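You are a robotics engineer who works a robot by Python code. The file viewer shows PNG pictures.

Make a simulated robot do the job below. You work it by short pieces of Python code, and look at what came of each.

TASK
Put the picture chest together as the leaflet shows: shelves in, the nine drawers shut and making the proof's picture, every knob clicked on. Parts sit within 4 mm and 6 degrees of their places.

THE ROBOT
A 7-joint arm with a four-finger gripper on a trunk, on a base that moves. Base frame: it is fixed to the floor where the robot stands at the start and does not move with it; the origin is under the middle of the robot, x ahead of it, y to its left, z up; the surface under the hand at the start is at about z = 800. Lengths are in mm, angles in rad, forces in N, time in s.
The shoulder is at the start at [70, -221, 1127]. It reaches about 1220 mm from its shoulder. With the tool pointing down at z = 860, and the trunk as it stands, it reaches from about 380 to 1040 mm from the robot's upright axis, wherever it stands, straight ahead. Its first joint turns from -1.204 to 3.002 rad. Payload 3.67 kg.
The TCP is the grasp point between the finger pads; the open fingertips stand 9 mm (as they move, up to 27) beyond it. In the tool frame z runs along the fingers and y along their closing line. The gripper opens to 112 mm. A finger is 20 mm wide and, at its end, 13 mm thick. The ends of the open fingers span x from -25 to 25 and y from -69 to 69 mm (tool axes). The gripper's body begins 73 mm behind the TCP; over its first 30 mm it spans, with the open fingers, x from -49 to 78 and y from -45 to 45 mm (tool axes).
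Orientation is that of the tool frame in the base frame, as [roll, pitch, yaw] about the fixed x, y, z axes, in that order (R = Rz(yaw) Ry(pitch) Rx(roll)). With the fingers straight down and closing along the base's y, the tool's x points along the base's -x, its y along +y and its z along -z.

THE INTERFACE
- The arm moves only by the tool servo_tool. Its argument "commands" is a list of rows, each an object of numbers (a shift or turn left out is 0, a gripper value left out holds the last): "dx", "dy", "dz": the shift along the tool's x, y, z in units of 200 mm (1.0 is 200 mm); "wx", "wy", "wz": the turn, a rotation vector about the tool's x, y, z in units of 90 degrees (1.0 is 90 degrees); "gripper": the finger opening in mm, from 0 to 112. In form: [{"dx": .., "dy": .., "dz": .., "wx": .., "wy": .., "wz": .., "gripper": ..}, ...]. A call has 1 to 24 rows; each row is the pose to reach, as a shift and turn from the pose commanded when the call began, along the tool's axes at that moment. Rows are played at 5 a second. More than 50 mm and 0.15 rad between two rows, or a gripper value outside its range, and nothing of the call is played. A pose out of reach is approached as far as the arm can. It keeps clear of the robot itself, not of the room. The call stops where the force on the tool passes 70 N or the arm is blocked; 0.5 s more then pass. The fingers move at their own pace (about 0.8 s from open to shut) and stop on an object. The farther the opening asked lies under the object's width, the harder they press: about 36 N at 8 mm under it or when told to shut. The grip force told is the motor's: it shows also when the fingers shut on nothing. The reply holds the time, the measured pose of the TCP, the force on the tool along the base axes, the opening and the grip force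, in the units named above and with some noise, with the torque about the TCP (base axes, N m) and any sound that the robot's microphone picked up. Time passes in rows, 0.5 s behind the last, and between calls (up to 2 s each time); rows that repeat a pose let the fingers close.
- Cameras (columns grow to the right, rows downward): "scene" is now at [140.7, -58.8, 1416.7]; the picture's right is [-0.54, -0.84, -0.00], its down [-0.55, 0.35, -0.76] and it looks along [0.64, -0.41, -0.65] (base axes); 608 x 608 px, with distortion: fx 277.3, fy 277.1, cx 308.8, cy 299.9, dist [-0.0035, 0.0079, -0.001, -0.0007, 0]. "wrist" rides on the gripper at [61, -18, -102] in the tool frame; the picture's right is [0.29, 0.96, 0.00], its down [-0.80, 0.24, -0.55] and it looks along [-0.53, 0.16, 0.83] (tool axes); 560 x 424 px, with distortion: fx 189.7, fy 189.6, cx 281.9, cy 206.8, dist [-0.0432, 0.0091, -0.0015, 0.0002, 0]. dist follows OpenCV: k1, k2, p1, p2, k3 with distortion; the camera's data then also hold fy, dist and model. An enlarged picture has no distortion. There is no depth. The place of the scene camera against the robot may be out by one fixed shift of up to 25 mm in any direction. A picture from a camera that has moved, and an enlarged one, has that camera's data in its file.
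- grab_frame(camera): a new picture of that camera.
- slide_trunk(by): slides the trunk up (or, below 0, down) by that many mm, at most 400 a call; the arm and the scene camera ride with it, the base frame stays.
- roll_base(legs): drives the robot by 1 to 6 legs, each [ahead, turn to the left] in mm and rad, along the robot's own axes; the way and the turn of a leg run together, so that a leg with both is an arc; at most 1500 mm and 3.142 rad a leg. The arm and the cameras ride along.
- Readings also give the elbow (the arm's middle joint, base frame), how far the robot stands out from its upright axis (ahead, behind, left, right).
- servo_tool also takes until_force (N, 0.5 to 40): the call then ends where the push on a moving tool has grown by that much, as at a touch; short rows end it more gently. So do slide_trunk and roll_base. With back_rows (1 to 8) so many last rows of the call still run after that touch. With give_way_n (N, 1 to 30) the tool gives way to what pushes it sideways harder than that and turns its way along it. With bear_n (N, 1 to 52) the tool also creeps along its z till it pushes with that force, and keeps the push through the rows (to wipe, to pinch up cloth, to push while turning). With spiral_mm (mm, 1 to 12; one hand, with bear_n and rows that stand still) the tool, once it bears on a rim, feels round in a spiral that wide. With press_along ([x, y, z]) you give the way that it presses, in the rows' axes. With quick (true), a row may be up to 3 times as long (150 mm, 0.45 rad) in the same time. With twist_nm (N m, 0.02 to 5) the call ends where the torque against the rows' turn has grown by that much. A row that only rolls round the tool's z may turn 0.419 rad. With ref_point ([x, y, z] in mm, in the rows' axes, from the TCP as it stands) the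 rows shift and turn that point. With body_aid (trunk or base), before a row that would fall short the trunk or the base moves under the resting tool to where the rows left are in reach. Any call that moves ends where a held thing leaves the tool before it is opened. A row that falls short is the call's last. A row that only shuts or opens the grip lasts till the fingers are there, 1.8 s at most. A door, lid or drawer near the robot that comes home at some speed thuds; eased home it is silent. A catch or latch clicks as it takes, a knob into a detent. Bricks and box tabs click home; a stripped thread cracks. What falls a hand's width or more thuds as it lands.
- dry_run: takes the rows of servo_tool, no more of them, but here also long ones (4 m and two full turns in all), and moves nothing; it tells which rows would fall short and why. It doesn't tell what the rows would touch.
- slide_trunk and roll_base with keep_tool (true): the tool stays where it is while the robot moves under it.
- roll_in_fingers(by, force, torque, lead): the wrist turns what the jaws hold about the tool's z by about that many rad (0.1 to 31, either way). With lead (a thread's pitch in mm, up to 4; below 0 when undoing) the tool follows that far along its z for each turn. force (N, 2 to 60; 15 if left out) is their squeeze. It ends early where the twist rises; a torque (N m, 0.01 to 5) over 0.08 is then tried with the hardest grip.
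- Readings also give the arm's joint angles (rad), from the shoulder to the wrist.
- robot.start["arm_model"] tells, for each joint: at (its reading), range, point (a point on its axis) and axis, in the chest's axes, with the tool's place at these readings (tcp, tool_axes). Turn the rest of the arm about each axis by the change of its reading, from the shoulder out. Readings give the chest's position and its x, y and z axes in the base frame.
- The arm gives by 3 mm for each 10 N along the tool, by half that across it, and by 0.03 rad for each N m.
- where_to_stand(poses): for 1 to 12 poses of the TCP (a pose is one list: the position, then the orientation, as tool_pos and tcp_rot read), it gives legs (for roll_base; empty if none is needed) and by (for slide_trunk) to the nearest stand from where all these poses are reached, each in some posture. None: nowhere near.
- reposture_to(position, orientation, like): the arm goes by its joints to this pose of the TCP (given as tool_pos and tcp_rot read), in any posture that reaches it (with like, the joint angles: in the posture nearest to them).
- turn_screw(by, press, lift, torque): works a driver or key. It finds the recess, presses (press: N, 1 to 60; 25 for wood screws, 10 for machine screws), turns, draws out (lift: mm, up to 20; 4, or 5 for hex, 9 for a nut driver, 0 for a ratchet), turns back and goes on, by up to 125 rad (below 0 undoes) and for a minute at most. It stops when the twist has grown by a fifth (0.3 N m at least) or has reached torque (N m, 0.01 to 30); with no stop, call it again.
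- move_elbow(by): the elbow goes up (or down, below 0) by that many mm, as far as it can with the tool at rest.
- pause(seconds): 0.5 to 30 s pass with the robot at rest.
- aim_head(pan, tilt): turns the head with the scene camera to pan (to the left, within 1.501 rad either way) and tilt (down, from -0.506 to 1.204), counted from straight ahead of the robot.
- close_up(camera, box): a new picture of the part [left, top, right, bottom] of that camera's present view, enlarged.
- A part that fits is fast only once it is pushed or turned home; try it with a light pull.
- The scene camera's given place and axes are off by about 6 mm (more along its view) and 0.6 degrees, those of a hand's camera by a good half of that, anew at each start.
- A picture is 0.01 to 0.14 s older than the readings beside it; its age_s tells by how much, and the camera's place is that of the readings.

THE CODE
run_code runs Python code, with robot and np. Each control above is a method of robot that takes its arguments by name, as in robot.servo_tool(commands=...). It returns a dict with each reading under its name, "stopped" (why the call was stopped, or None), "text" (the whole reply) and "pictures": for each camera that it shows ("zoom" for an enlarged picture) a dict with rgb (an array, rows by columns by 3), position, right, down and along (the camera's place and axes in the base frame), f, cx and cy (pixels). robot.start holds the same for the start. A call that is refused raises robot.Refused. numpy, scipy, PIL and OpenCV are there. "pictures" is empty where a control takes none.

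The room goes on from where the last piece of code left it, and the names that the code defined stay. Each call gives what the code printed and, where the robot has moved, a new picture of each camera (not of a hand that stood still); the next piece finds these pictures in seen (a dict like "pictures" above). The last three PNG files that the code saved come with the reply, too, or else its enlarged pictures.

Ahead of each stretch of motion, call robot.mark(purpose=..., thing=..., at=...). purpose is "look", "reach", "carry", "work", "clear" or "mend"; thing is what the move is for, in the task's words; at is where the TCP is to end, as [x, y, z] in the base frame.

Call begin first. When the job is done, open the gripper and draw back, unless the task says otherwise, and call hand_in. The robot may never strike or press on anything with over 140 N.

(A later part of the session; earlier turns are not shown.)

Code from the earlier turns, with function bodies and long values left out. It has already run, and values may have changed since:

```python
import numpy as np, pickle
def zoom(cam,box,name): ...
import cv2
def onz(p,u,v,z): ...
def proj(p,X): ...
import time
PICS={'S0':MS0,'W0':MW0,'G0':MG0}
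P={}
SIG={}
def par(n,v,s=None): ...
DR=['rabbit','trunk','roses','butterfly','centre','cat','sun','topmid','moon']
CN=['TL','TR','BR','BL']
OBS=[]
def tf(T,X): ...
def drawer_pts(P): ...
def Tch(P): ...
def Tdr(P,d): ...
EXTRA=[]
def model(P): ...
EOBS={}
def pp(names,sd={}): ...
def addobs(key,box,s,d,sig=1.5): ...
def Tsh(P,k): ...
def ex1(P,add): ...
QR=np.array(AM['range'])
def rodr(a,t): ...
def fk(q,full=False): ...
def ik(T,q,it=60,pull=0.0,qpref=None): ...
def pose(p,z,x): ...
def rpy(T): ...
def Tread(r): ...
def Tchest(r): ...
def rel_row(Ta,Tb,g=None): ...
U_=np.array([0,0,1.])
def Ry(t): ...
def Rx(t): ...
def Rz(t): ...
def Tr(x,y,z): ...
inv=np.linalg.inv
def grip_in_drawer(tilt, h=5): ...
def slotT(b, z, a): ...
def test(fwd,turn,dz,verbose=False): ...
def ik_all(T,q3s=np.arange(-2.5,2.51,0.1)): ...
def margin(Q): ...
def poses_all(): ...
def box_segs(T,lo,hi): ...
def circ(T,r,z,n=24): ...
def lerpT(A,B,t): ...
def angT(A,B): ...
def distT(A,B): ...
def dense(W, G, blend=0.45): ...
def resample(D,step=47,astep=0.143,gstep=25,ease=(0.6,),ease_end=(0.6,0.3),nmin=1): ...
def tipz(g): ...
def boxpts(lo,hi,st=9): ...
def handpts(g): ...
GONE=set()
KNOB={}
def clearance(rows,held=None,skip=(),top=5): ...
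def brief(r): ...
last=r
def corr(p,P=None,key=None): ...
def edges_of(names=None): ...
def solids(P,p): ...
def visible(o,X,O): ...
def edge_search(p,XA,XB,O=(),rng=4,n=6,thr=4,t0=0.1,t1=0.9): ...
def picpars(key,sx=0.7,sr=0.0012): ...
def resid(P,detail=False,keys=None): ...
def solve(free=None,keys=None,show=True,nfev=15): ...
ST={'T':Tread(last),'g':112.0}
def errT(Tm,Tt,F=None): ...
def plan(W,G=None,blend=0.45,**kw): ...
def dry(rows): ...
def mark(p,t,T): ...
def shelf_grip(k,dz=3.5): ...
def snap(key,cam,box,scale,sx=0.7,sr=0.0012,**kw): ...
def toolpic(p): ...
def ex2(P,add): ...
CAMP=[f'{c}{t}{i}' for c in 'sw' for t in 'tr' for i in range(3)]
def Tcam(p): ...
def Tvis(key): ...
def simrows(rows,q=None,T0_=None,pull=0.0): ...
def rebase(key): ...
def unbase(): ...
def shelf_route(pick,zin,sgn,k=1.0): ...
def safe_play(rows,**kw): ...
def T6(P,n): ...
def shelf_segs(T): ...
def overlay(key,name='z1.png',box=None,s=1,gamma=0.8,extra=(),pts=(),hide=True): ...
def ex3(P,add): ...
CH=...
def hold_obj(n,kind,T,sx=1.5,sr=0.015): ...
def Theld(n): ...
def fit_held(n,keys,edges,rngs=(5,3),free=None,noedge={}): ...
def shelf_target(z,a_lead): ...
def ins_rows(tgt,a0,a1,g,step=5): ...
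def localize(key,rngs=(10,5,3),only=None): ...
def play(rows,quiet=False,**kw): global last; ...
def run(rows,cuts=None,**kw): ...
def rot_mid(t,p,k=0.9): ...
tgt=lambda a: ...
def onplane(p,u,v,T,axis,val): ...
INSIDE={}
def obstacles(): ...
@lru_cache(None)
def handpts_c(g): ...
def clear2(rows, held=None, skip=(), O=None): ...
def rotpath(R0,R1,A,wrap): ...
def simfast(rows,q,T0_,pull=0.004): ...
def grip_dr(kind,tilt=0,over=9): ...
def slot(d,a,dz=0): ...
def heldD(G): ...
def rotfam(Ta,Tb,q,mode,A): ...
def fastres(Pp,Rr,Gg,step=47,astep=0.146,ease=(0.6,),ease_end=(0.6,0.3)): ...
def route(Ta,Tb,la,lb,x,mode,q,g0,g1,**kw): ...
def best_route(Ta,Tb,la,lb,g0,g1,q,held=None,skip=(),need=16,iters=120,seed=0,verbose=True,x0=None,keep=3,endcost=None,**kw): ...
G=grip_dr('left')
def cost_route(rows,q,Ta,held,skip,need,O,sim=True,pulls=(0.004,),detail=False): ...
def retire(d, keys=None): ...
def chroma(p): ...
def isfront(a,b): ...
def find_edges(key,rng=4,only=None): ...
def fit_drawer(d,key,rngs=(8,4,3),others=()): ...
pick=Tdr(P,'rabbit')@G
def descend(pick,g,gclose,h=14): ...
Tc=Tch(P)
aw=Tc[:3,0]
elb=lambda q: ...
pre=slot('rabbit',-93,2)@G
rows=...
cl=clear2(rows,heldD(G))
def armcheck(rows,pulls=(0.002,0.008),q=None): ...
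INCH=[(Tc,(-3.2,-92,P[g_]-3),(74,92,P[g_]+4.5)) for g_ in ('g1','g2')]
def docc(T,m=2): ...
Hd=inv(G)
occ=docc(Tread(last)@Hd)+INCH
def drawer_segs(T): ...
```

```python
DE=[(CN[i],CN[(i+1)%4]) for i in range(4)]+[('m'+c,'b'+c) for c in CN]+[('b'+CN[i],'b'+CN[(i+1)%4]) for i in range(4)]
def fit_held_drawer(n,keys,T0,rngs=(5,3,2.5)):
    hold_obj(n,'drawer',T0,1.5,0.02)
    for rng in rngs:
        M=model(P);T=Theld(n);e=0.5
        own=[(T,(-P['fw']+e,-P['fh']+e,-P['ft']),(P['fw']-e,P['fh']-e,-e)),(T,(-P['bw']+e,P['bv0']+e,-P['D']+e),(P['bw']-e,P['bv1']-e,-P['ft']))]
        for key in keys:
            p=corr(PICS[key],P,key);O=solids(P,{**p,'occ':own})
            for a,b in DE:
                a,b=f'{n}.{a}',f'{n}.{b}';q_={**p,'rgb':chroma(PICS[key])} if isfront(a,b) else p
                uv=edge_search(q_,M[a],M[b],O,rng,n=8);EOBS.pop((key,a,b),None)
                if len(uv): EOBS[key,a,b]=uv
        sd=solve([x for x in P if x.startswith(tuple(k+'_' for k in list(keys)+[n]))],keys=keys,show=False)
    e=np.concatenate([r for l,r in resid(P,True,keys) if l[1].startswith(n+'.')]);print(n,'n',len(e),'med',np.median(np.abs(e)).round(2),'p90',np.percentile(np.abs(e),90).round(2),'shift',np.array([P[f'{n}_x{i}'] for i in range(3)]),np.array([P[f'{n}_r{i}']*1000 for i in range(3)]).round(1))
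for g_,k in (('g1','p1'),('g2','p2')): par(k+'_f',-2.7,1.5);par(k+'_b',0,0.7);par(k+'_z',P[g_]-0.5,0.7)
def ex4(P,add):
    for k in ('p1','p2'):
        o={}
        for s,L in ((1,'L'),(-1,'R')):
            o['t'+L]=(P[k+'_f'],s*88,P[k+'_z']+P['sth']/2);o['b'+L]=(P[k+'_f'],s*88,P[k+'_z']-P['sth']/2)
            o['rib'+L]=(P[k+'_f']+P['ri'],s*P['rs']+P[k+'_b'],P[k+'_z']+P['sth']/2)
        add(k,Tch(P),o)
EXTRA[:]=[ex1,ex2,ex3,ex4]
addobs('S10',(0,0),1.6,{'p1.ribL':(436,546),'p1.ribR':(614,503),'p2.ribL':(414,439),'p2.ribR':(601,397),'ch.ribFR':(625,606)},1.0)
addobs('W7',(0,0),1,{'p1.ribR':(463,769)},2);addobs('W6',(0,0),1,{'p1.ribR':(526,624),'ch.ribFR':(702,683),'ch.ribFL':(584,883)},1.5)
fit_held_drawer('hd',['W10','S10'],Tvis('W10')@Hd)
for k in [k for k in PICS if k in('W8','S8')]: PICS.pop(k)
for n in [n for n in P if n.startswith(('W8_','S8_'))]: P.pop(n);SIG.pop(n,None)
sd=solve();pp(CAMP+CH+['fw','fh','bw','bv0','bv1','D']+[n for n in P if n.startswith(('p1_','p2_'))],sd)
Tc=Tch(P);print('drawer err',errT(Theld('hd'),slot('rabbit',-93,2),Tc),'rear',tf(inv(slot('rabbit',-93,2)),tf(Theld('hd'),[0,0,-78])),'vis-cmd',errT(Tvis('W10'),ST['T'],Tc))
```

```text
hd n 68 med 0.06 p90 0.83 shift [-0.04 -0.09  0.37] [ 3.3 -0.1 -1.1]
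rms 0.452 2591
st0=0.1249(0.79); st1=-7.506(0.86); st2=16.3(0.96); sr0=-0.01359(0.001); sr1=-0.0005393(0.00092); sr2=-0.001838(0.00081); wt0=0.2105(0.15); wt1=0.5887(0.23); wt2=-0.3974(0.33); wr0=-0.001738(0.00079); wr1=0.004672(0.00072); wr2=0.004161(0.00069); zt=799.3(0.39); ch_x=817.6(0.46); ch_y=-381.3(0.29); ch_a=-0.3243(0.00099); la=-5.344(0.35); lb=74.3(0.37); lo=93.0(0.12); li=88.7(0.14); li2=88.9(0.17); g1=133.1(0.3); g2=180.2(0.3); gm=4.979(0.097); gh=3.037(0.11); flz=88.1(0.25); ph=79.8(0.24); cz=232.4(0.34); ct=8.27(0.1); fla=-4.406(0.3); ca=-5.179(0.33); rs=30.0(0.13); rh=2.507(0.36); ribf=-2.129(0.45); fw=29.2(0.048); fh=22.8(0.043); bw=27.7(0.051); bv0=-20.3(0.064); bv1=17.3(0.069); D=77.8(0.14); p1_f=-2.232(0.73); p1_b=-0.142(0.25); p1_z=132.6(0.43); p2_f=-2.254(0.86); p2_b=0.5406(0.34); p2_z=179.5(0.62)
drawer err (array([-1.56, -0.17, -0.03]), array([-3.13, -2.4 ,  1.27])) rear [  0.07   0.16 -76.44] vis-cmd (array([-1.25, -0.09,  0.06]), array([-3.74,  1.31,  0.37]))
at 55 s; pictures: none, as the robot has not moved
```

```python
def slot(d,a,dz=0):
    i=DR.index(d);row,col=i//3,i%3;floor=[P['flz'],P['p1_z']+P['sth']/2,P['p2_z']+P['sth']/2][row];ob=[0,P['p1_b'],P['p2_b']][row]
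    b=[60.1+ob/2,ob,-60.1+ob/2][col]
    return Tch(P)@slotT(b,floor-P['bv0']+dz,a)
def insert_rows(d,Hd,a0,a1,g):
    n=int(np.ceil((a1-a0)/5));A=np.linspace(a0,a1,n+1)[1:]
    return [(slot(d,a,np.interp(a,[a0,-60,a1],[1.6,1.4,0.3]))@inv(Hd),g) for a in A]
rebase('W10');Hd=inv(ST['T'])@Theld('hd');a0=tf(inv(Tc),Theld('hd')[:3,3])[0]
rows=insert_rows('rabbit',Hd,a0,-18,36);print(len(rows),clear2(rows)[-1]);assert armcheck(rows,(0.004,))
mark('work','rabbit drawer',rows[-1][0]);r=safe_play(rows,until_force=8)
```

```text
16 (3.3, 'chest')
  sim 0.004 err 0.0 margin [1.37 1.07 1.84 0.29 2.51 0.1  2.26] end [ 1.6   0.71  0.72  2.1  -0.34  1.74  0.72] arm clear (42, 'k6')
 t=58.2 tcp [-35.63  60.13 109.04] err [-0.28 -0.05  0.25] mrad [-2.4 -2.5  1.1] F [-0.5 -0.2  0. ] M [0.05 0.03 0.02] grip 45.6 31.6 q [ 1.64  0.67  0.66  2.1  -0.31  1.75  0.77] trunk -698.0
at 58 s; pictures: scene, wrist
```

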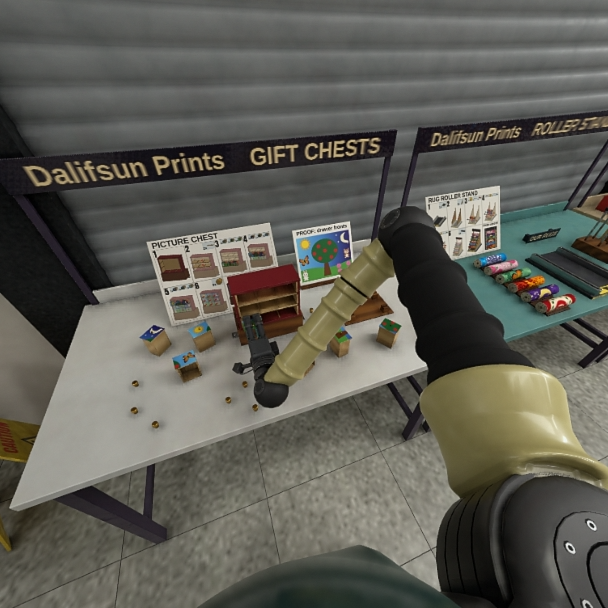

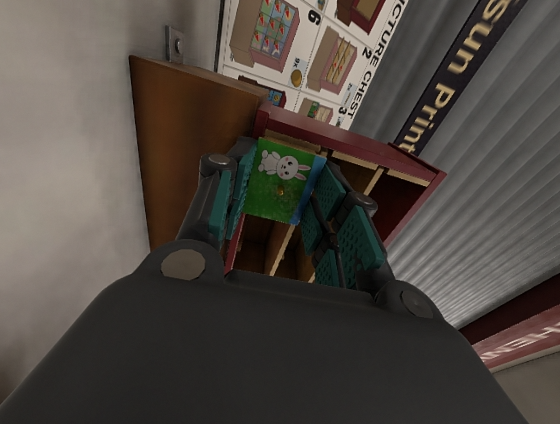

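```python
aw=Tch(P)[:3,0]
def shut_rows(T,gw,back=14,fwd=4):
    f=lambda s:Tr(*(aw*s))@T
    return [(T,gw+10),(f(-5),gw+10),(f(-10),gw+10),(f(-back),gw+10),(f(-back),20)]+[(f(s),20) for s in np.linspace(-back,fwd,6)[1:]]
rows=shut_rows(ST['T'],45.6)
mark('work','rabbit drawer',ST['T']);r=safe_play(rows,until_force=5)
print('tips at a',tf(inv(Tc),tf(Tread(r),[0,0,tipz(20)])))
p=zoom('scene',[225,295,285,355],'z1.png');p=zoom('wrist',[220,100,360,240],'z2.png')
```

```text
t=61.5 tcp [-36.58  60.13 109.74] err [-5.23 -0.05  0.95] mrad [ 0.6 -1.5  3. ] F [-2.  -0.4  0.6] M [ 0.01 -0.04 -0.02] grip 19.5 0.1 q [ 1.64  0.67  0.66  2.1  -0.31  1.75  0.77] trunk -699.0 ["stopped in row 10: the force on the tool changed by as much as was asked; the commanded pose now lies on the row's line, as far along as the tool got"]
tips at a [ -9.84  60.19 109.68]
at 62 s; pictures: scene, wrist, z1.png, z2.png
```

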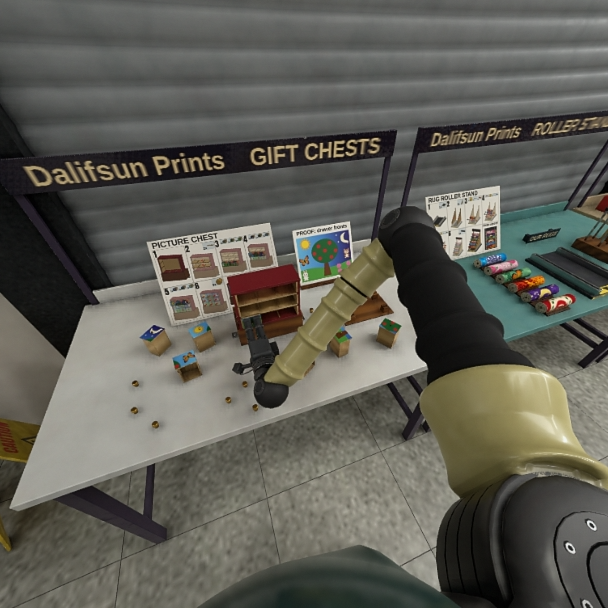

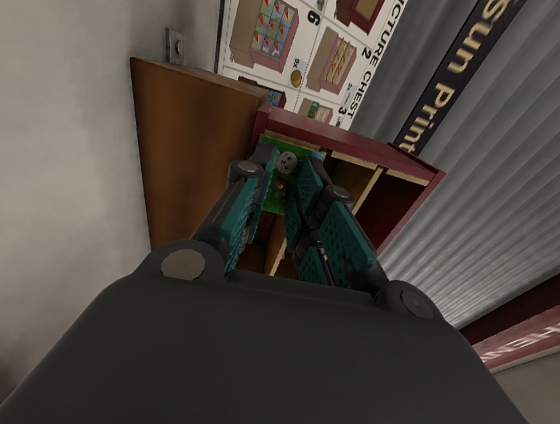

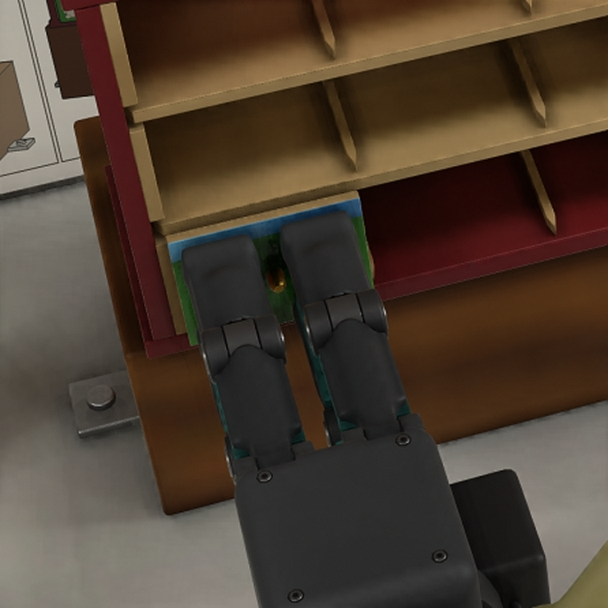

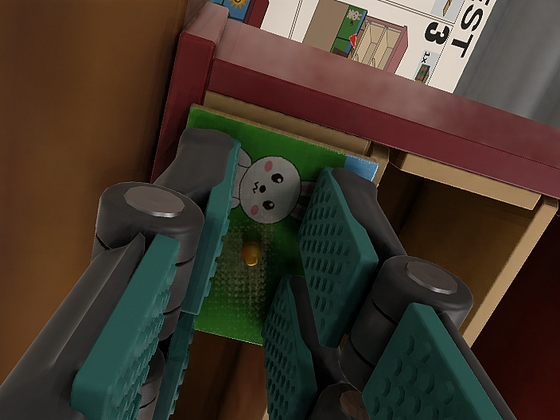

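```python
unbase();INSIDE['rabbit']=1
def grip_dr(kind,tilt=0,over=9):
    x=np.array({'up':[0,1,0],'down':[0,-1,0],'right':[1,0,0],'left':[-1,0,0]}[kind],float)
    side=np.array([0,1.,0]) if kind in('up','down') else np.array([-1.,0,0])
    z=-side*np.sin(tilt)-np.array([0,0,1.])*np.cos(tilt);g=58.6 if kind in('up','down') else 45.6
    return pose(-z*(tipz(g)-over-15*np.tan(abs(tilt))),z,x)
O={k:v for k,v in obstacles().items() if k.startswith(('cat','k','table'))}
for d,kind,tl in [('trunk','up',t) for t in (15,20,25)]+[('trunk','down',t) for t in (30,38)]+[('trunk','left',t) for t in (15,20,25)]+[('roses','up',t) for t in (18,22,26)]+[('roses','down',38)]:
    G=grip_dr(kind,np.radians(tl),7);gw=58.6 if kind in('up','down') else 45.6
    lead=-tf(G,handpts(gw))[:,2].min()
    rows=[(slot(d,a,1)@G,gw) for a in np.arange(-95,-20,8)]+[(slot(d,-30,0)@G,gw+10)]
    print(d,kind,tl,'lead',lead.round(1),min(clear2(rows,O=O)),'pick',clear2([(Tdr(P,d)@G,gw+17)],skip=(d,d+'.peg')))
```

```text
trunk up 15 lead 17.1 (9.7, 'cat') pick [(7.0, 'topmid')]
trunk up 20 lead 20.3 (16.8, 'cat') pick [(6.9, 'topmid')]
trunk up 25 lead 23.2 (19.0, 'cat') pick [(6.8, 'topmid')]
trunk down 30 lead 26.1 (-0.3, 'cat') pick [(6.4, 'topmid')]
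trunk down 38 lead 30.1 (16.2, 'cat') pick [(-0.7, 'topmid')]
trunk left 15 lead 17.1 (12.0, 'cat') pick [(29.7, 'topmid')]
trunk left 20 lead 20.3 (15.9, 'cat') pick [(27.7, 'topmid')]
trunk left 25 lead 23.2 (22.2, 'cat') pick [(25.3, 'topmid')]
roses up 18 lead 19.0 (3.3, 'cat.peg') pick [(60, '')]
roses up 22 lead 21.5 (9.8, 'cat.peg') pick [(59.2, 'table')]
roses up 26 lead 23.8 (16.2, 'cat.peg') pick [(56.7, 'table')]
roses down 38 lead 30.1 (7.8, 'cat.peg') pick [(50.1, 'table')]
at 62 s; pictures: none, as the robot has not moved
```

```python
def compare(d,opts,iters=45):
    q=np.array(last['joint angles']);res={}
    for kind,tl in opts:
        G=grip_dr(kind,np.radians(tl),9 if tl==0 else 7);gw=58.6 if kind in('up','down') else 45.6;pick=Tdr(P,d)@G;hov=Tr(0,0,34)@pick
        print(d,kind,tl);r1,c1,i1=best_route(ST['T'],hov,-aw*20,U_*4,ST['g'],gw+15,q,iters=iters,keep=2,need=24,x0=[-70,0,90,-30,0,60,0,0,50,25])
        r2,c2,i2=best_route(pick,slot(d,-93,2)@G,U_*22,-aw*8,gw-9,gw-9,i1['q'],heldD(G),skip=(d,d+'.peg'),need=24,iters=iters,keep=2,endcost=elb,x0=[-20,0,130,-80,0,110,0,0,90,40])
        res[kind,tl]=(i1,i2);print('   total',round(c1+c2,1))
    return res
t0=time.time();res=compare('trunk',[('up',20),('left',22),('right',22)]);print(time.time()-t0)
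```

```text
trunk up 20
   cost 23.8 j A -0.14 n 23 path 350 rot 3.01 cl (24.5, 'cat') q [ 2.17  0.05 -0.66  1.96 -1.99  0.93  0.14] marg [0.7  0.45 1.9  0.2  0.87 0.19 2.25] dq 0.11 trav 6.6
   cost 34.0 j A 0.12 n 32 path 311 rot 4.34 cl (10.5, 'fronts') q [ 1.82  0.83  0.56  2.34 -0.09  1.54  2.3 ] marg [0.74 0.46 1.89 0.12 0.86 0.45 0.7 ] dq 0.12 trav 8.0
   total 57.7
trunk left 22
   cost 19.2 c A -0.06 n 18 path 331 rot 2.32 cl (23.5, 'fronts') q [1.87 1.2  0.95 1.84 1.82 1.53 0.62] marg [1.02 1.08 1.58 0.12 1.04 0.22 2.18] dq 0.16 trav 5.4
   cost 37.8 c A -0.61 n 23 path 556 rot 2.22 cl (13.5, 'cat') q [1.88 0.03 0.18 2.18 0.67 1.91 1.61] marg [0.94 0.43 1.53 0.28 0.9  0.08 1.39] dq 0.13 trav 6.2
   total 57.0
trunk right 22
   cost 20.3 j A -0.02 n 19 path 322 rot 2.48 cl (24.9, 'cat') q [ 2.34  0.63  0.01  1.84 -0.7  -0.95  0.24] marg [0.46 1.03 1.92 0.19 2.16 0.23 2.25] dq 0.19 trav 6.5
   cost 40.6 c A 1.07 n 28 path 445 rot 3.31 cl (15.1, 'cat') q [ 1.89 -0.07  0.12  2.18  0.74  1.85 -1.45] marg [0.46 0.33 2.36 0.1  1.75 0.14 1.55] dq 0.25 trav 10.3
   total 60.9
87.7062737941742
at 62 s; pictures: none, as the robot has not moved
```

```python
def check_scene():
    p=robot.grab_frame(camera='scene')['pictures']['scene'];p={**p,'cam':'scene'};c=corr(p,P);s1=corr(PICS['S1'],P,'S1');out={}
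    blur=cv2.GaussianBlur(s1['rgb'],(0,0),2.6)
    items={d:(Tdr(P,d)[:3,3],11) for d in DR if d not in GONE};items.update({k:(np.r_[x[:2],P['zt']+10],7) for k,x in KNOB.items() if k not in GONE})
    for k,(X,h) in items.items():
        u,v=np.round(proj(c,X)[0]).astype(int);uu,vv=np.meshgrid(np.arange(u-h,u+h+1),np.arange(v-h,v+h+1))
        A=np.array([proj(s1,onz(c,a,b,X[2]))[0] for a,b in ((u,v),(u+1,v),(u,v+1))]);m=A[0]+(uu-u)[...,None]*(A[1]-A[0])+(vv-v)[...,None]*(A[2]-A[0])
        t=cv2.remap(blur,m[...,0].astype(np.float32),m[...,1].astype(np.float32),cv2.INTER_LINEAR);w=4
        sc=cv2.matchTemplate(np.ascontiguousarray(p['rgb'][v-h-w:v+h+w+1,u-h-w:u+h+w+1]),t,cv2.TM_CCOEFF_NORMED);j,i=np.unravel_index(sc.argmax(),sc.shape)
        out[k]='ok' if sc.max()>0.85 and abs(i-w)<=1 and abs(j-w)<=1 else f'?({sc.max():.2f},{i-w},{j-w})'
    print('scene check',out);return out
CUR={}
NAME=dict(rabbit='rabbit drawer',trunk='tree trunk drawer',roses='roses drawer',butterfly='butterfly drawer',centre='tree centre drawer',cat='cat drawer',sun='sun drawer',topmid='tree top drawer',moon='moon drawer')
NP=[11]
def newkey(c): NP[0]+=1;return f'{c}{NP[0]}'
def reach_drawer(d,kind,tl,iters=130,go=True,x0=None,open_=15):
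    G=grip_dr(kind,np.radians(tl),9 if tl==0 else 7);gw=58.6 if kind in('up','down') else 45.6;pick=Tdr(P,d)@G
    lead=-tf(G,handpts(gw))[:,2].min();hov=Tr(0,0,lead+24)@pick;CUR.update(d=d,G=G,gw=gw,lead=lead,go=gw+open_)
    rows,c,info=best_route(ST['T'],hov,-aw*20,U_*4,ST['g'],gw+open_,last['joint angles'],iters=iters,keep=3,need=27,x0=[-70,0,90,-30,0,60,0,0,50,25] if x0 is None else x0,endcost=CUR.get('endcost'))
    cl=clear2(rows);print([c[0] for c in cl],min(cl[2:-2]));ok=armcheck(rows);CUR['rows']=rows
    if go and ok and min(cl[2:-2])[0]>16: mark('reach',NAME[d],hov);run(rows,cuts=[] if len(rows)<=24 else [len(rows)-24] if len(rows)<30 else None);return True
def look_drawer():
    d=CUR['d'];key=newkey('W');X=tf(Tdr(P,d),[[x,y,z] for x in(-34,34) for y in(-28,28) for z in(0,-80)])
    w={**robot.grab_frame(camera='wrist')['pictures']['wrist'],'cam':'wrist'};uv=proj(corr(w),X);box=np.r_[np.maximum(uv.min(0)-8,0),np.minimum(uv.max(0)+8,[560,424])]
    snap(key,'wrist',box,4);old=Tdr(P,d);fit_drawer(d,key);overlay(key,'z1.png',s=1.2);CUR['key']=key
    e=np.concatenate([r for l,r in resid(P,True,[key])]);moved=distT(old,Tdr(P,d));print('moved',round(moved,2))
    return len(e)>=18 and np.percentile(np.abs(e),80)<1.5 and moved<2.5
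check_scene()
if reach_drawer('trunk','left',22): print(look_drawer())
```

```text
scene check {'trunk': 'ok', 'roses': '?(-0.22,2,4)', 'butterfly': 'ok', 'centre': 'ok', 'cat': '?(0.37,2,-1)', 'sun': 'ok', 'topmid': '?(0.12,4,-3)', 'moon': 'ok', 'k0': 'ok', 'k1': 'ok', 'k2': 'ok', 'k3': 'ok', 'k4': 'ok', 'k5': '?(0.54,-1,0)', 'k6': '?(0.46,-3,4)', 'k7': '?(0.47,0,0)', 'k8': '?(0.15,4,-4)'}
   cost 19.3 c A -0.13 n 18 path 351 rot 2.29 cl (30.4, 'chest') q [1.82 1.22 1.04 1.84 1.81 1.57 0.63] marg [1.08 1.08 1.49 0.17 1.05 0.22 2.19] dq 0.15 trav 5.3
[13.1, 26.1, 32.7, 36.1, 37.5, 37.9, 37.9, 38.0, 38.0, 41.1, 52.6, 52.8, 42.8, 33.9, 30.4, 29.1, 28.6, 26.6] (29.1, 'chest')
  sim 0.002 err 0.5 margin [1.08 1.08 1.49 0.17 1.05 0.22 2.19] end [1.82 1.22 1.05 1.84 1.81 1.58 0.63] arm clear (52, 'k6')
  sim 0.008 err 0.5 margin [1.07 1.08 1.5  0.17 1.05 0.22 2.19] end [1.83 1.22 1.03 1.84 1.81 1.57 0.63] arm clear (52, 'k6')
 t=65.6 tcp [-120.68 -192.44  136.34] err [-0.7  -0.02  0.63] mrad [-1.   2.9  6.9] F [ 0.2 -0.3  0.7] M [ 0.04 -0.03 -0.01] grip 59.9 0.0 q [1.8  1.22 1.06 1.84 1.8  1.58 0.63] trunk -699.0 
cam in tool [  60.89  -17.55 -101.28] [-53.08  15.63  83.3 ] [28.76 95.77  0.34] fk [  61.56  -16.67 -100.98]
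W12 n 38 med 0.2 p90 1.05 drawer in tool [17.72  0.56 55.44] vis-cmd (array([-0.64,  0.35,  0.11]), array([1.66, 2.53, 4.23]))
moved 0.02
True
at 66 s; pictures: scene, wrist, z1.png
```

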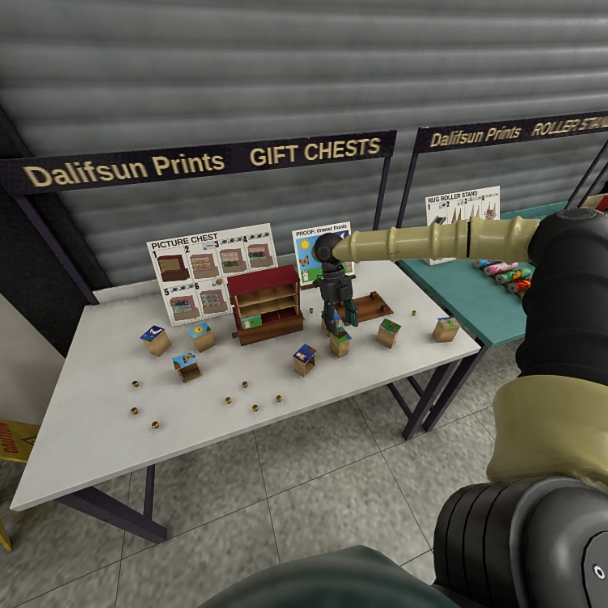

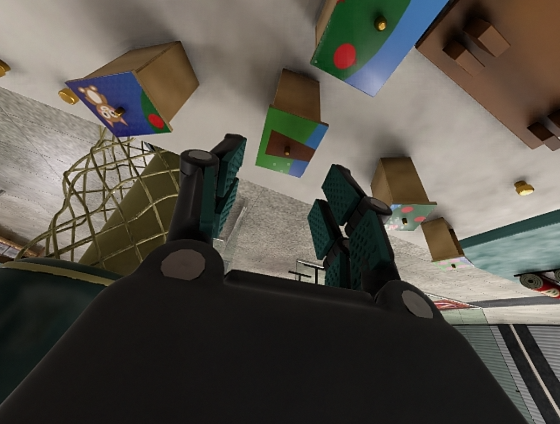

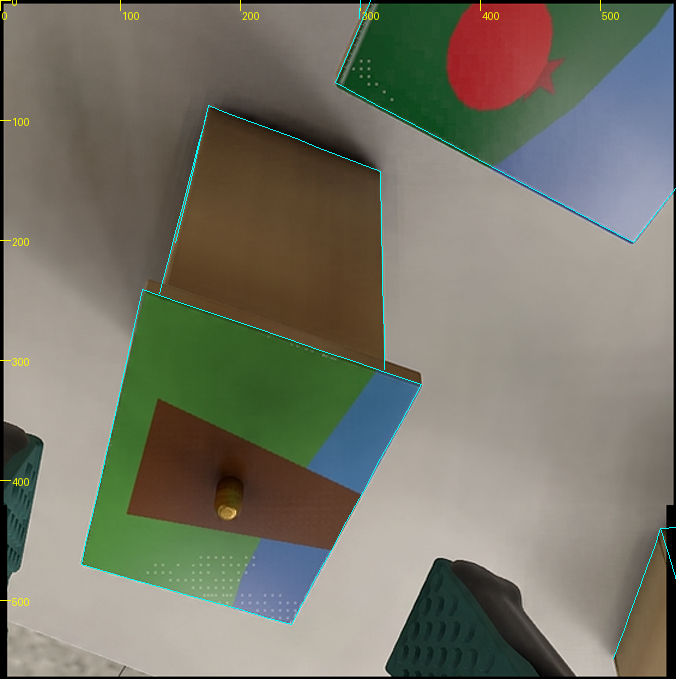

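```python
def grip_drawer():
    d,G,gw,go=CUR['d'],CUR['G'],CUR['gw'],CUR['go'];rebase(CUR['key']);pick=Tdr(P,d)@G;h=ST['T'][2,3]-pick[2,3]
    hs=[h-10,h*0.42,5,0] if h>38 else [h*0.68,9,2,0]
    rows=[(Tr(0,0,z)@pick,g) for z,g in zip(hs,(go-1,go-2,go-3,go-5))];print('descent clear',min(clear2(rows,skip=(d,d+'.peg'))))
    mark('reach',NAME[d],pick);r=run(rows+[(pick,gw-10)]);unbase();GONE.add(d)
    return abs(r['grip_width']-gw)<2.5 and r['grip_force']>20 and np.linalg.norm(r['force'])<6
def carry_drawer(iters=150,go=True,endcost=elb,x0=None):
    d,G,gw=CUR['d'],CUR['G'],CUR['gw'];pre=slot(d,-95 if len(INSIDE) else -93,2)@G
    O_=obstacles
    rows,c,info=best_route(ST['T'],pre,U_*22,-aw*8,gw-10,gw-10,last['joint angles'],heldD(G),need=27,iters=iters,keep=3,endcost=endcost,x0=[-20,0,130,-80,0,110,0,0,90,40] if x0 is None else x0)
    cl=clear2(rows,heldD(G));print([c[0] for c in cl],min(cl[1:-3]));ok=armcheck(rows);CUR['rows']=rows
    if go and ok and min(cl[1:-3])[0]>13 and min(cl)[0]>4: mark('carry',NAME[d],pre);run(rows,cuts=[] if len(rows)<=24 else [len(rows)-24] if len(rows)<30 else None);return True
def obstacles():
    Tc=Tch(P);O={'table':(Tc,(-285,-660,-40),(430,660,0)),'chest':(Tc,(-5,-104,0),(82,104,233)),'plinth':(Tc,(0,-130,0),(116,130,80)),
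     'proof':(Tc@Tr(220,0,0)@Ry(0.44),(-3,-428,0),(60,-175,245)),'pstand':(Tc,(210,-428,0),(240,-175,16)),'leaflet':(Tc@Tr(172,0,0)@Ry(0.5),(0,-95,0),(60,331,305)),'rack':(Tc,(-45,-465,0),(100,-260,32)),
     'banner':(Tc,(400,-700,0),(500,700,900))}
    for d in DR: O[d]=(Tdr(P,d),(-30,-23,-80),(30,23,0));O[d+'.peg']=(Tdr(P,d),(-3,-3,0),(3,3,9))
    for k,x in KNOB.items(): O[k]=(Tr(x[0],x[1],P['zt']),(-8,-8,0),(8,8,18))
    O={k:v for k,v in O.items() if k.split('.')[0] not in GONE}
    for d,v in INSIDE.items():
        T=slot(d,-9.3);O['in_'+d]=(T,(-29.3,-23,-4),(29.3,23,0));O['peg_'+d]=(T,(-3,-3,0),(3,3,9)) if v==1 else (T,(-8,-8,0),(8,8,18))
    return O
def measure_drawer(scene=True):
    d,G=CUR['d'],CUR['G'];Hd=inv(G);Tc=Tch(P)
    for k in [k for k in PICS if PICS[k].get('tmp')]:
        PICS.pop(k)
        for e in [e for e in EOBS if e[0]==k]: del EOBS[e]
        for n in [n for n in P if n.startswith(k+'_')]: P.pop(n);SIG.pop(n,None)
    for e in [e for e in EOBS if e[1].startswith('hd.')]: del EOBS[e]
    occ=docc(Tread(last)@Hd)+INCH+[(slot(k,-9.3),(-30.5,-24,-5),(30.5,24,1)) for k in INSIDE]
    w={**robot.grab_frame(camera='wrist')['pictures']['wrist'],'cam':'wrist'}
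    X=np.r_[tf(Tc,[[0,y,z] for y in(-112,112) for z in(0,234)]),tf(Tread(last)@Hd,[[x,y,0] for x in(-32,32) for y in(-26,26)])];uv=proj(corr(w),X)
    box=np.r_[np.maximum(uv.min(0)-6,0),np.minimum(uv.max(0)+6,[560,285])];kw,ks=newkey('W'),newkey('S');keys=[kw]
    snap(kw,'wrist',box,4,occ=occ,tmp=True);localize(kw,(8,4,3),only=('ch',))
    if scene: snap(ks,'scene',[215,255,325,365],6,occ=occ,tmp=True);localize(ks,(5,3),only=('ch',));keys.append(ks)
    fit_held_drawer('hd',keys,Tvis(kw)@Hd);CUR['key']=kw;a0=tf(inv(Tc),Theld('hd')[:3,3])[0];S_=slot(d,a0,2)
    print('a0',a0.round(1),'drawer err',errT(Theld('hd'),S_,Tc),'rear',tf(inv(S_),tf(Theld('hd'),[0,0,-78])),'vis-cmd',errT(Tvis(kw),ST['T'],Tc))
    overlay(kw,'z1.png',extra=drawer_segs(Theld('hd')),gamma=0.7,s=0.9)
    if scene: overlay(ks,'z2.png',s=1.2,extra=drawer_segs(Theld('hd')))
if grip_drawer() and carry_drawer(): measure_drawer()
```

```text
descent clear (26.7, 'topmid')
 t=67.2 tcp [-119.67 -192.63   90.84] err [ 0.33 -0.19  0.6 ] mrad [-1.1 -2.2 -4.4] F [ 0.3 -0.4 -0.2] M [-0.02 -0.01 -0.02] grip 46.1 31.7 q [1.76 1.2  1.03 1.82 1.78 1.5  0.62] trunk -699.0 
   cost 42.9 c A -0.16 n 16 path 352 rot 2.01 cl (15.8, 'chest') q [1.76 0.38 0.44 2.18 0.32 2.11 1.22] marg [ 1.02  0.79  1.52  0.19  1.08 -0.11  1.78] dq 0.14 trav 5.3
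[27.1, 27.9, 46.3, 36.8, 33.7, 31.2, 31.5, 29.7, 33.1, 39.8, 27.7, 19.2, 15.8, 15.4, 16.4, 8.2] (15.8, 'chest')
  sim 0.002 err 0.4 margin [ 1.03  0.82  1.51  0.19  1.08 -0.12  1.82] end [1.74 0.41 0.46 2.18 0.29 2.12 1.18] arm clear (62, 'table')
  sim 0.008 err 0.5 margin [ 1.01  0.72  1.52  0.19  1.08 -0.09  1.7 ] end [1.78 0.32 0.39 2.18 0.39 2.09 1.3 ] arm clear (62, 'table')
at 67 s; pictures: scene, wrist
```

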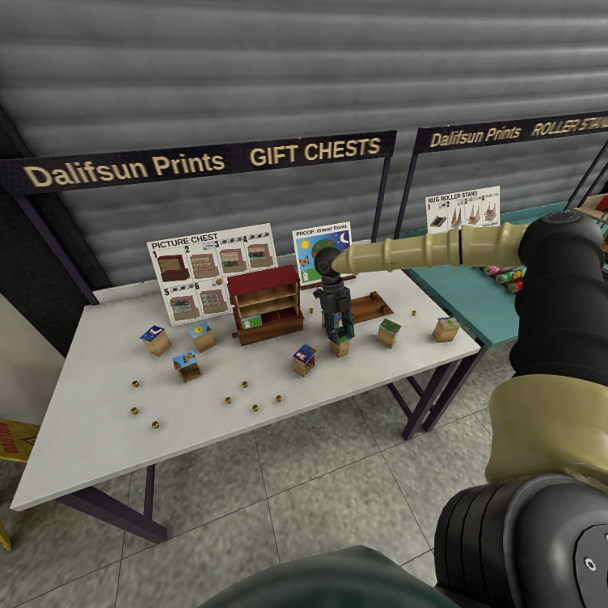

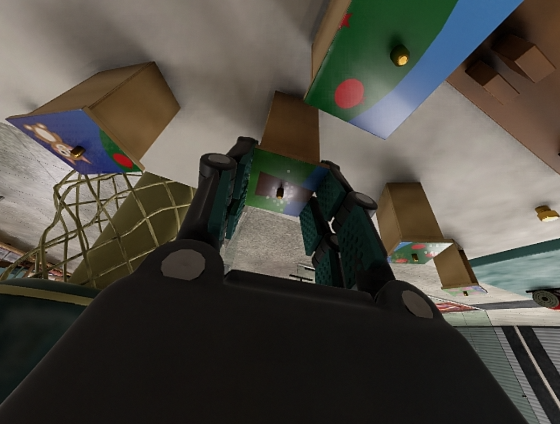

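```python
print(dry(CUR['rows']))
if carry_drawer(iters=220,endcost=None,x0=[-10,0,100,-70,0,90,0,0,70,40]): measure_drawer()
```

```text
every row is in reach
   cost 28.3 c A -0.37 n 21 path 747 rot 2.06 cl (28.4, 'cat') q [ 1.88 -0.    0.16  2.18  0.7   1.9   1.64] marg [1.05 0.4  1.49 0.21 1.07 0.1  1.36] dq 0.17 trav 6.4
[27.4, 28.5, 35.3, 29.1, 28.4, 36.7, 54.1, 60, 60, 60, 60, 52.9, 50.0, 54.8, 49.7, 57.2, 60, 48.5, 24.4, 17.4, 8.2] (28.4, 'cat')
  sim 0.002 err 0.5 margin [1.07 0.44 1.48 0.21 1.07 0.07 1.4 ] end [1.87 0.04 0.19 2.18 0.66 1.93 1.6 ] arm clear (62, 'table')
  sim 0.008 err 0.6 margin [1.02 0.33 1.5  0.21 1.07 0.15 1.31] end [ 1.89 -0.07  0.12  2.18  0.75  1.85  1.7 ] arm clear (62, 'table')
 t=72.7 tcp [-108.41    4.86  110.44] err [-0.96 -0.17  0.07] mrad [-4.2 -2.4  0.5] F [ 0.2 -0.  -0.4] M [-0.01 -0.   -0.02] grip 45.5 32.0 q [ 1.89 -0.11  0.09  2.18  0.78  1.82  1.73] trunk -699.0 
cam in tool [  61.88  -19.03 -101.94] [-53.16  15.87  83.2 ] [28.94 95.73  0.23] fk [  61.1   -18.99 -101.87]
W13 n 36 med 0.3 p90 1.24 [np.float64(-0.59), np.float64(-0.47), np.float64(0.52)] [np.float64(0.31), np.float64(-0.29), np.float64(-0.02)]
S14 n 3 med 1.0 p90 2.23 [np.float64(-0.01), np.float64(0.0), np.float64(-0.03)] [np.float64(0.01), np.float64(0.04), np.float64(0.0)]
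hd n 58 med 0.22 p90 0.83 shift [ 0.31 -0.21 -0.94] [-0.6 -2.6  5.4]
a0 -95.1 drawer err (array([-0.  , -0.72, -0.37]), array([-9.09,  0.28, -3.  ])) rear [  0.96  -0.39 -78.  ] vis-cmd (array([-1.05, -0.41, -0.18]), array([-3.63, -0.29, -0.27]))
at 73 s; pictures: scene, wrist, z1.png, z2.png
```

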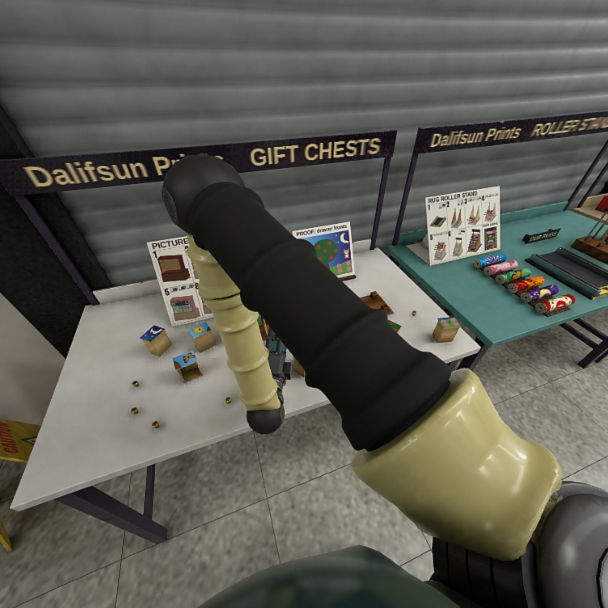

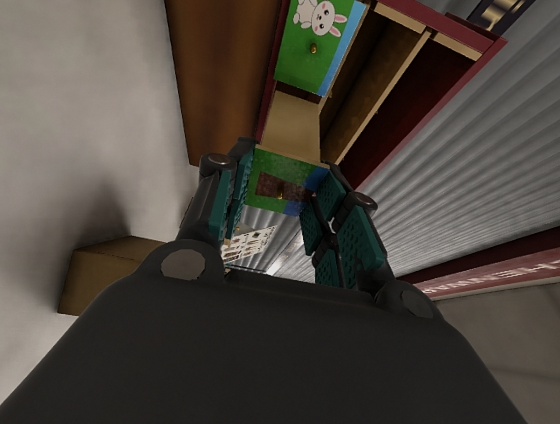

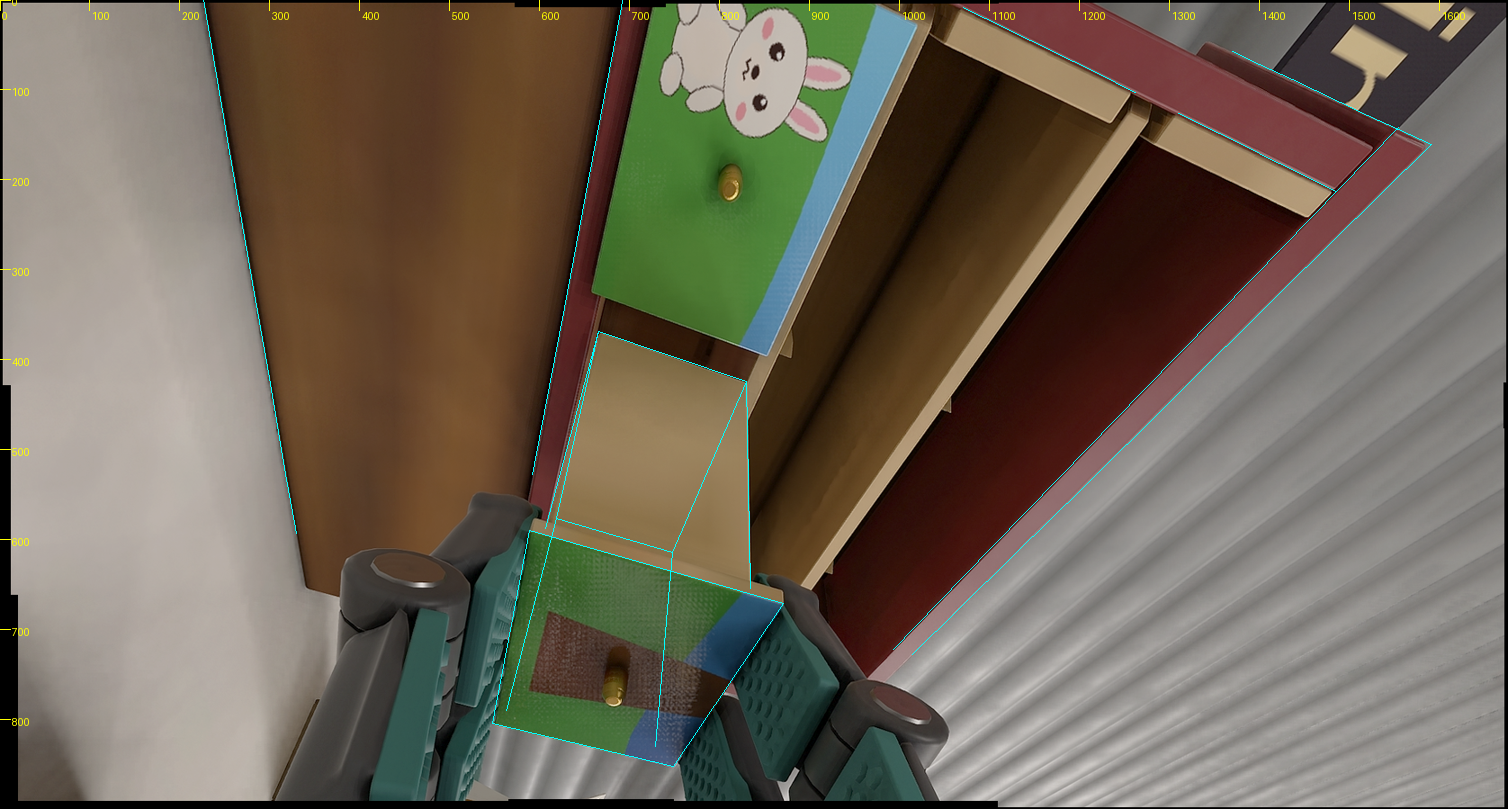

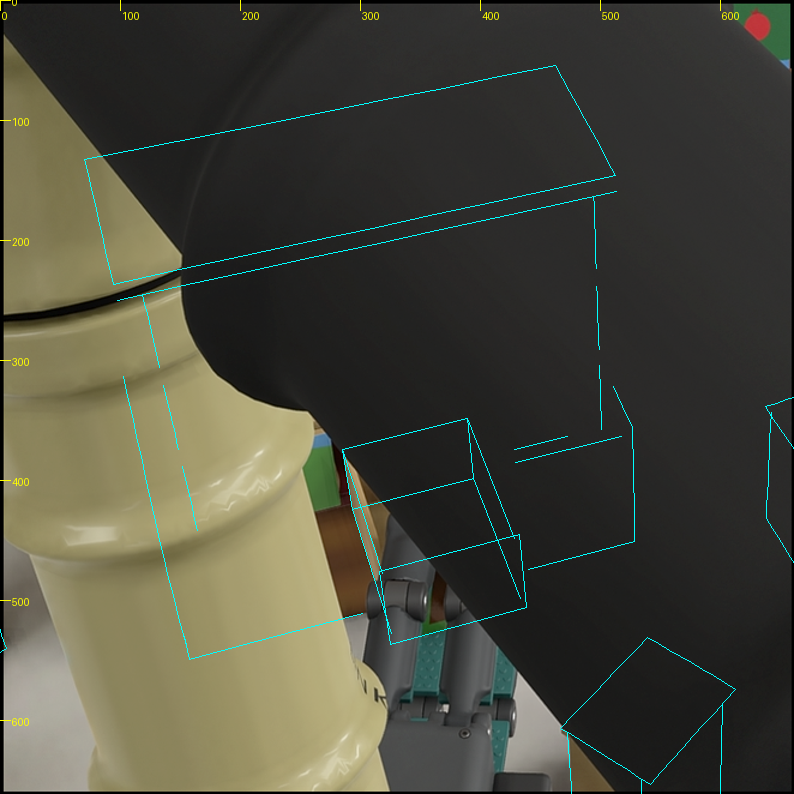

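```python
def armocc():
    ps=tf(Tchest(last),fk(last['joint angles'],True)[1]);o=[]
    for a,b,r in ((ps[1],ps[3],62),(ps[3],ps[5],52)):
        T=pose(a,b-a,[0.3,0.9,0.2]);o.append((T,(-r,-r,-40),(r,r,np.linalg.norm(b-a)+50)))
    return o
def drop(k):
    PICS.pop(k,None);OBS[:]=[o for o in OBS if o[0]!=k]
    for e in [e for e in EOBS if e[0]==k]: del EOBS[e]
    for n in [n for n in P if n.startswith(k+'_')]: P.pop(n);SIG.pop(n,None)
drop('S14');kw='W13';fit_held_drawer('hd',[kw],Tvis(kw)@inv(CUR['G']))
S_=slot('trunk',-95.1,2);print('drawer err',errT(Theld('hd'),S_,Tc),'rear',tf(inv(S_),tf(Theld('hd'),[0,0,-78])))
def insert_drawer(stop_at,shut=True):
    d,gw=CUR['d'],CUR['gw'];rebase(CUR['key']);Hd=inv(ST['T'])@Theld('hd');Tc=Tch(P);a0=tf(inv(Tc),Theld('hd')[:3,3])[0]
    lead=-tf(inv(Hd),handpts(gw))[:,2].min();a1=stop_at-lead-4;rows=insert_rows(d,Hd,a0,a1,gw-10)
    print('lead',lead.round(1),'a1',a1.round(1),len(rows),'clear',min(clear2(rows)),'to loose parts',min(clear2(rows,O={k:v for k,v in obstacles().items() if k.startswith(tuple(DR)+('k','table'))})))
    mark('work',NAME[d],rows[-1][0]);r=safe_play(rows,until_force=8)
    if r['stopped'] or not shut: return False
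    T=rows[-1][0];l2=-tf(inv(Hd),handpts(20))[:,2].min();back=l2+4;f=lambda s:Tr(*(aw*s))@T;home=-9.3-a1-l2;end=home+5
    n1=int(np.ceil(back/5));n2=int(np.ceil((end+back)/4.5))
    rows=[(T,gw+9)]+[(f(-s),gw+9) for s in np.linspace(0,back,n1+1)[1:]]+[(f(-back),20)]+[(f(s),20) for s in np.linspace(-back,end,n2+1)[1:]]
    print('shut rows',len(rows),'to loose parts',min(clear2(rows,O={k:v for k,v in obstacles().items() if k.startswith(tuple(DR)+('k','table'))})))
    mark('work',NAME[d],f(home));r=safe_play(rows,until_force=5)
    a=tf(inv(Tc),tf(Tread(r),handpts(20)))[:,0].max();print('tips at a',a.round(1));unbase()
    if abs(a+9.3)<2.2: INSIDE[d]=1;return True
print(insert_drawer(-4.4))
p=zoom('wrist',[200,20,400,240],'z1.png')
```

```text
hd n 41 med 0.24 p90 0.78 shift [ 0.28 -0.23 -0.91] [ 0.  -3.2  6.6]
drawer err (array([-0.04, -0.69, -0.38]), array([-10.22,  -0.34,  -3.49])) rear [  0.96  -0.35 -77.96]
lead 20.5 a1 -28.9 14 clear (3.0, 'chest') to loose parts (18.4, 'cat')
 t=76.1 tcp [-42.95   4.07 110.74] err [-0.67 -1.19  1.81] mrad [-0.2  5.2  2.4] F [ 1.1 -1.3 -0.5] M [ 0.03  0.03 -0.01] grip 45.5 31.7 q [ 1.91 -0.09  0.06  2.07  0.72  1.7   1.66] trunk -699.0 
shut rows 14 to loose parts (18.0, 'cat')
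 t=80.8 tcp [-43.46   5.91 109.04] err [-5.04  0.64  0.11] mrad [-1.5 -0.8  5.4] F [-1.9  0.1 -0.1] M [-0.03  0.02  0.06] grip 19.5 0.0 q [ 1.91 -0.1   0.06  2.07  0.72  1.71  1.66] trunk -700.0 ["stopped in row 14: the force on the tool changed by as much as was asked; the commanded pose now lies on the row's line, as far along as the tool got"]
tips at a -9.4
True
at 81 s; pictures: scene, wrist, z1.png
```

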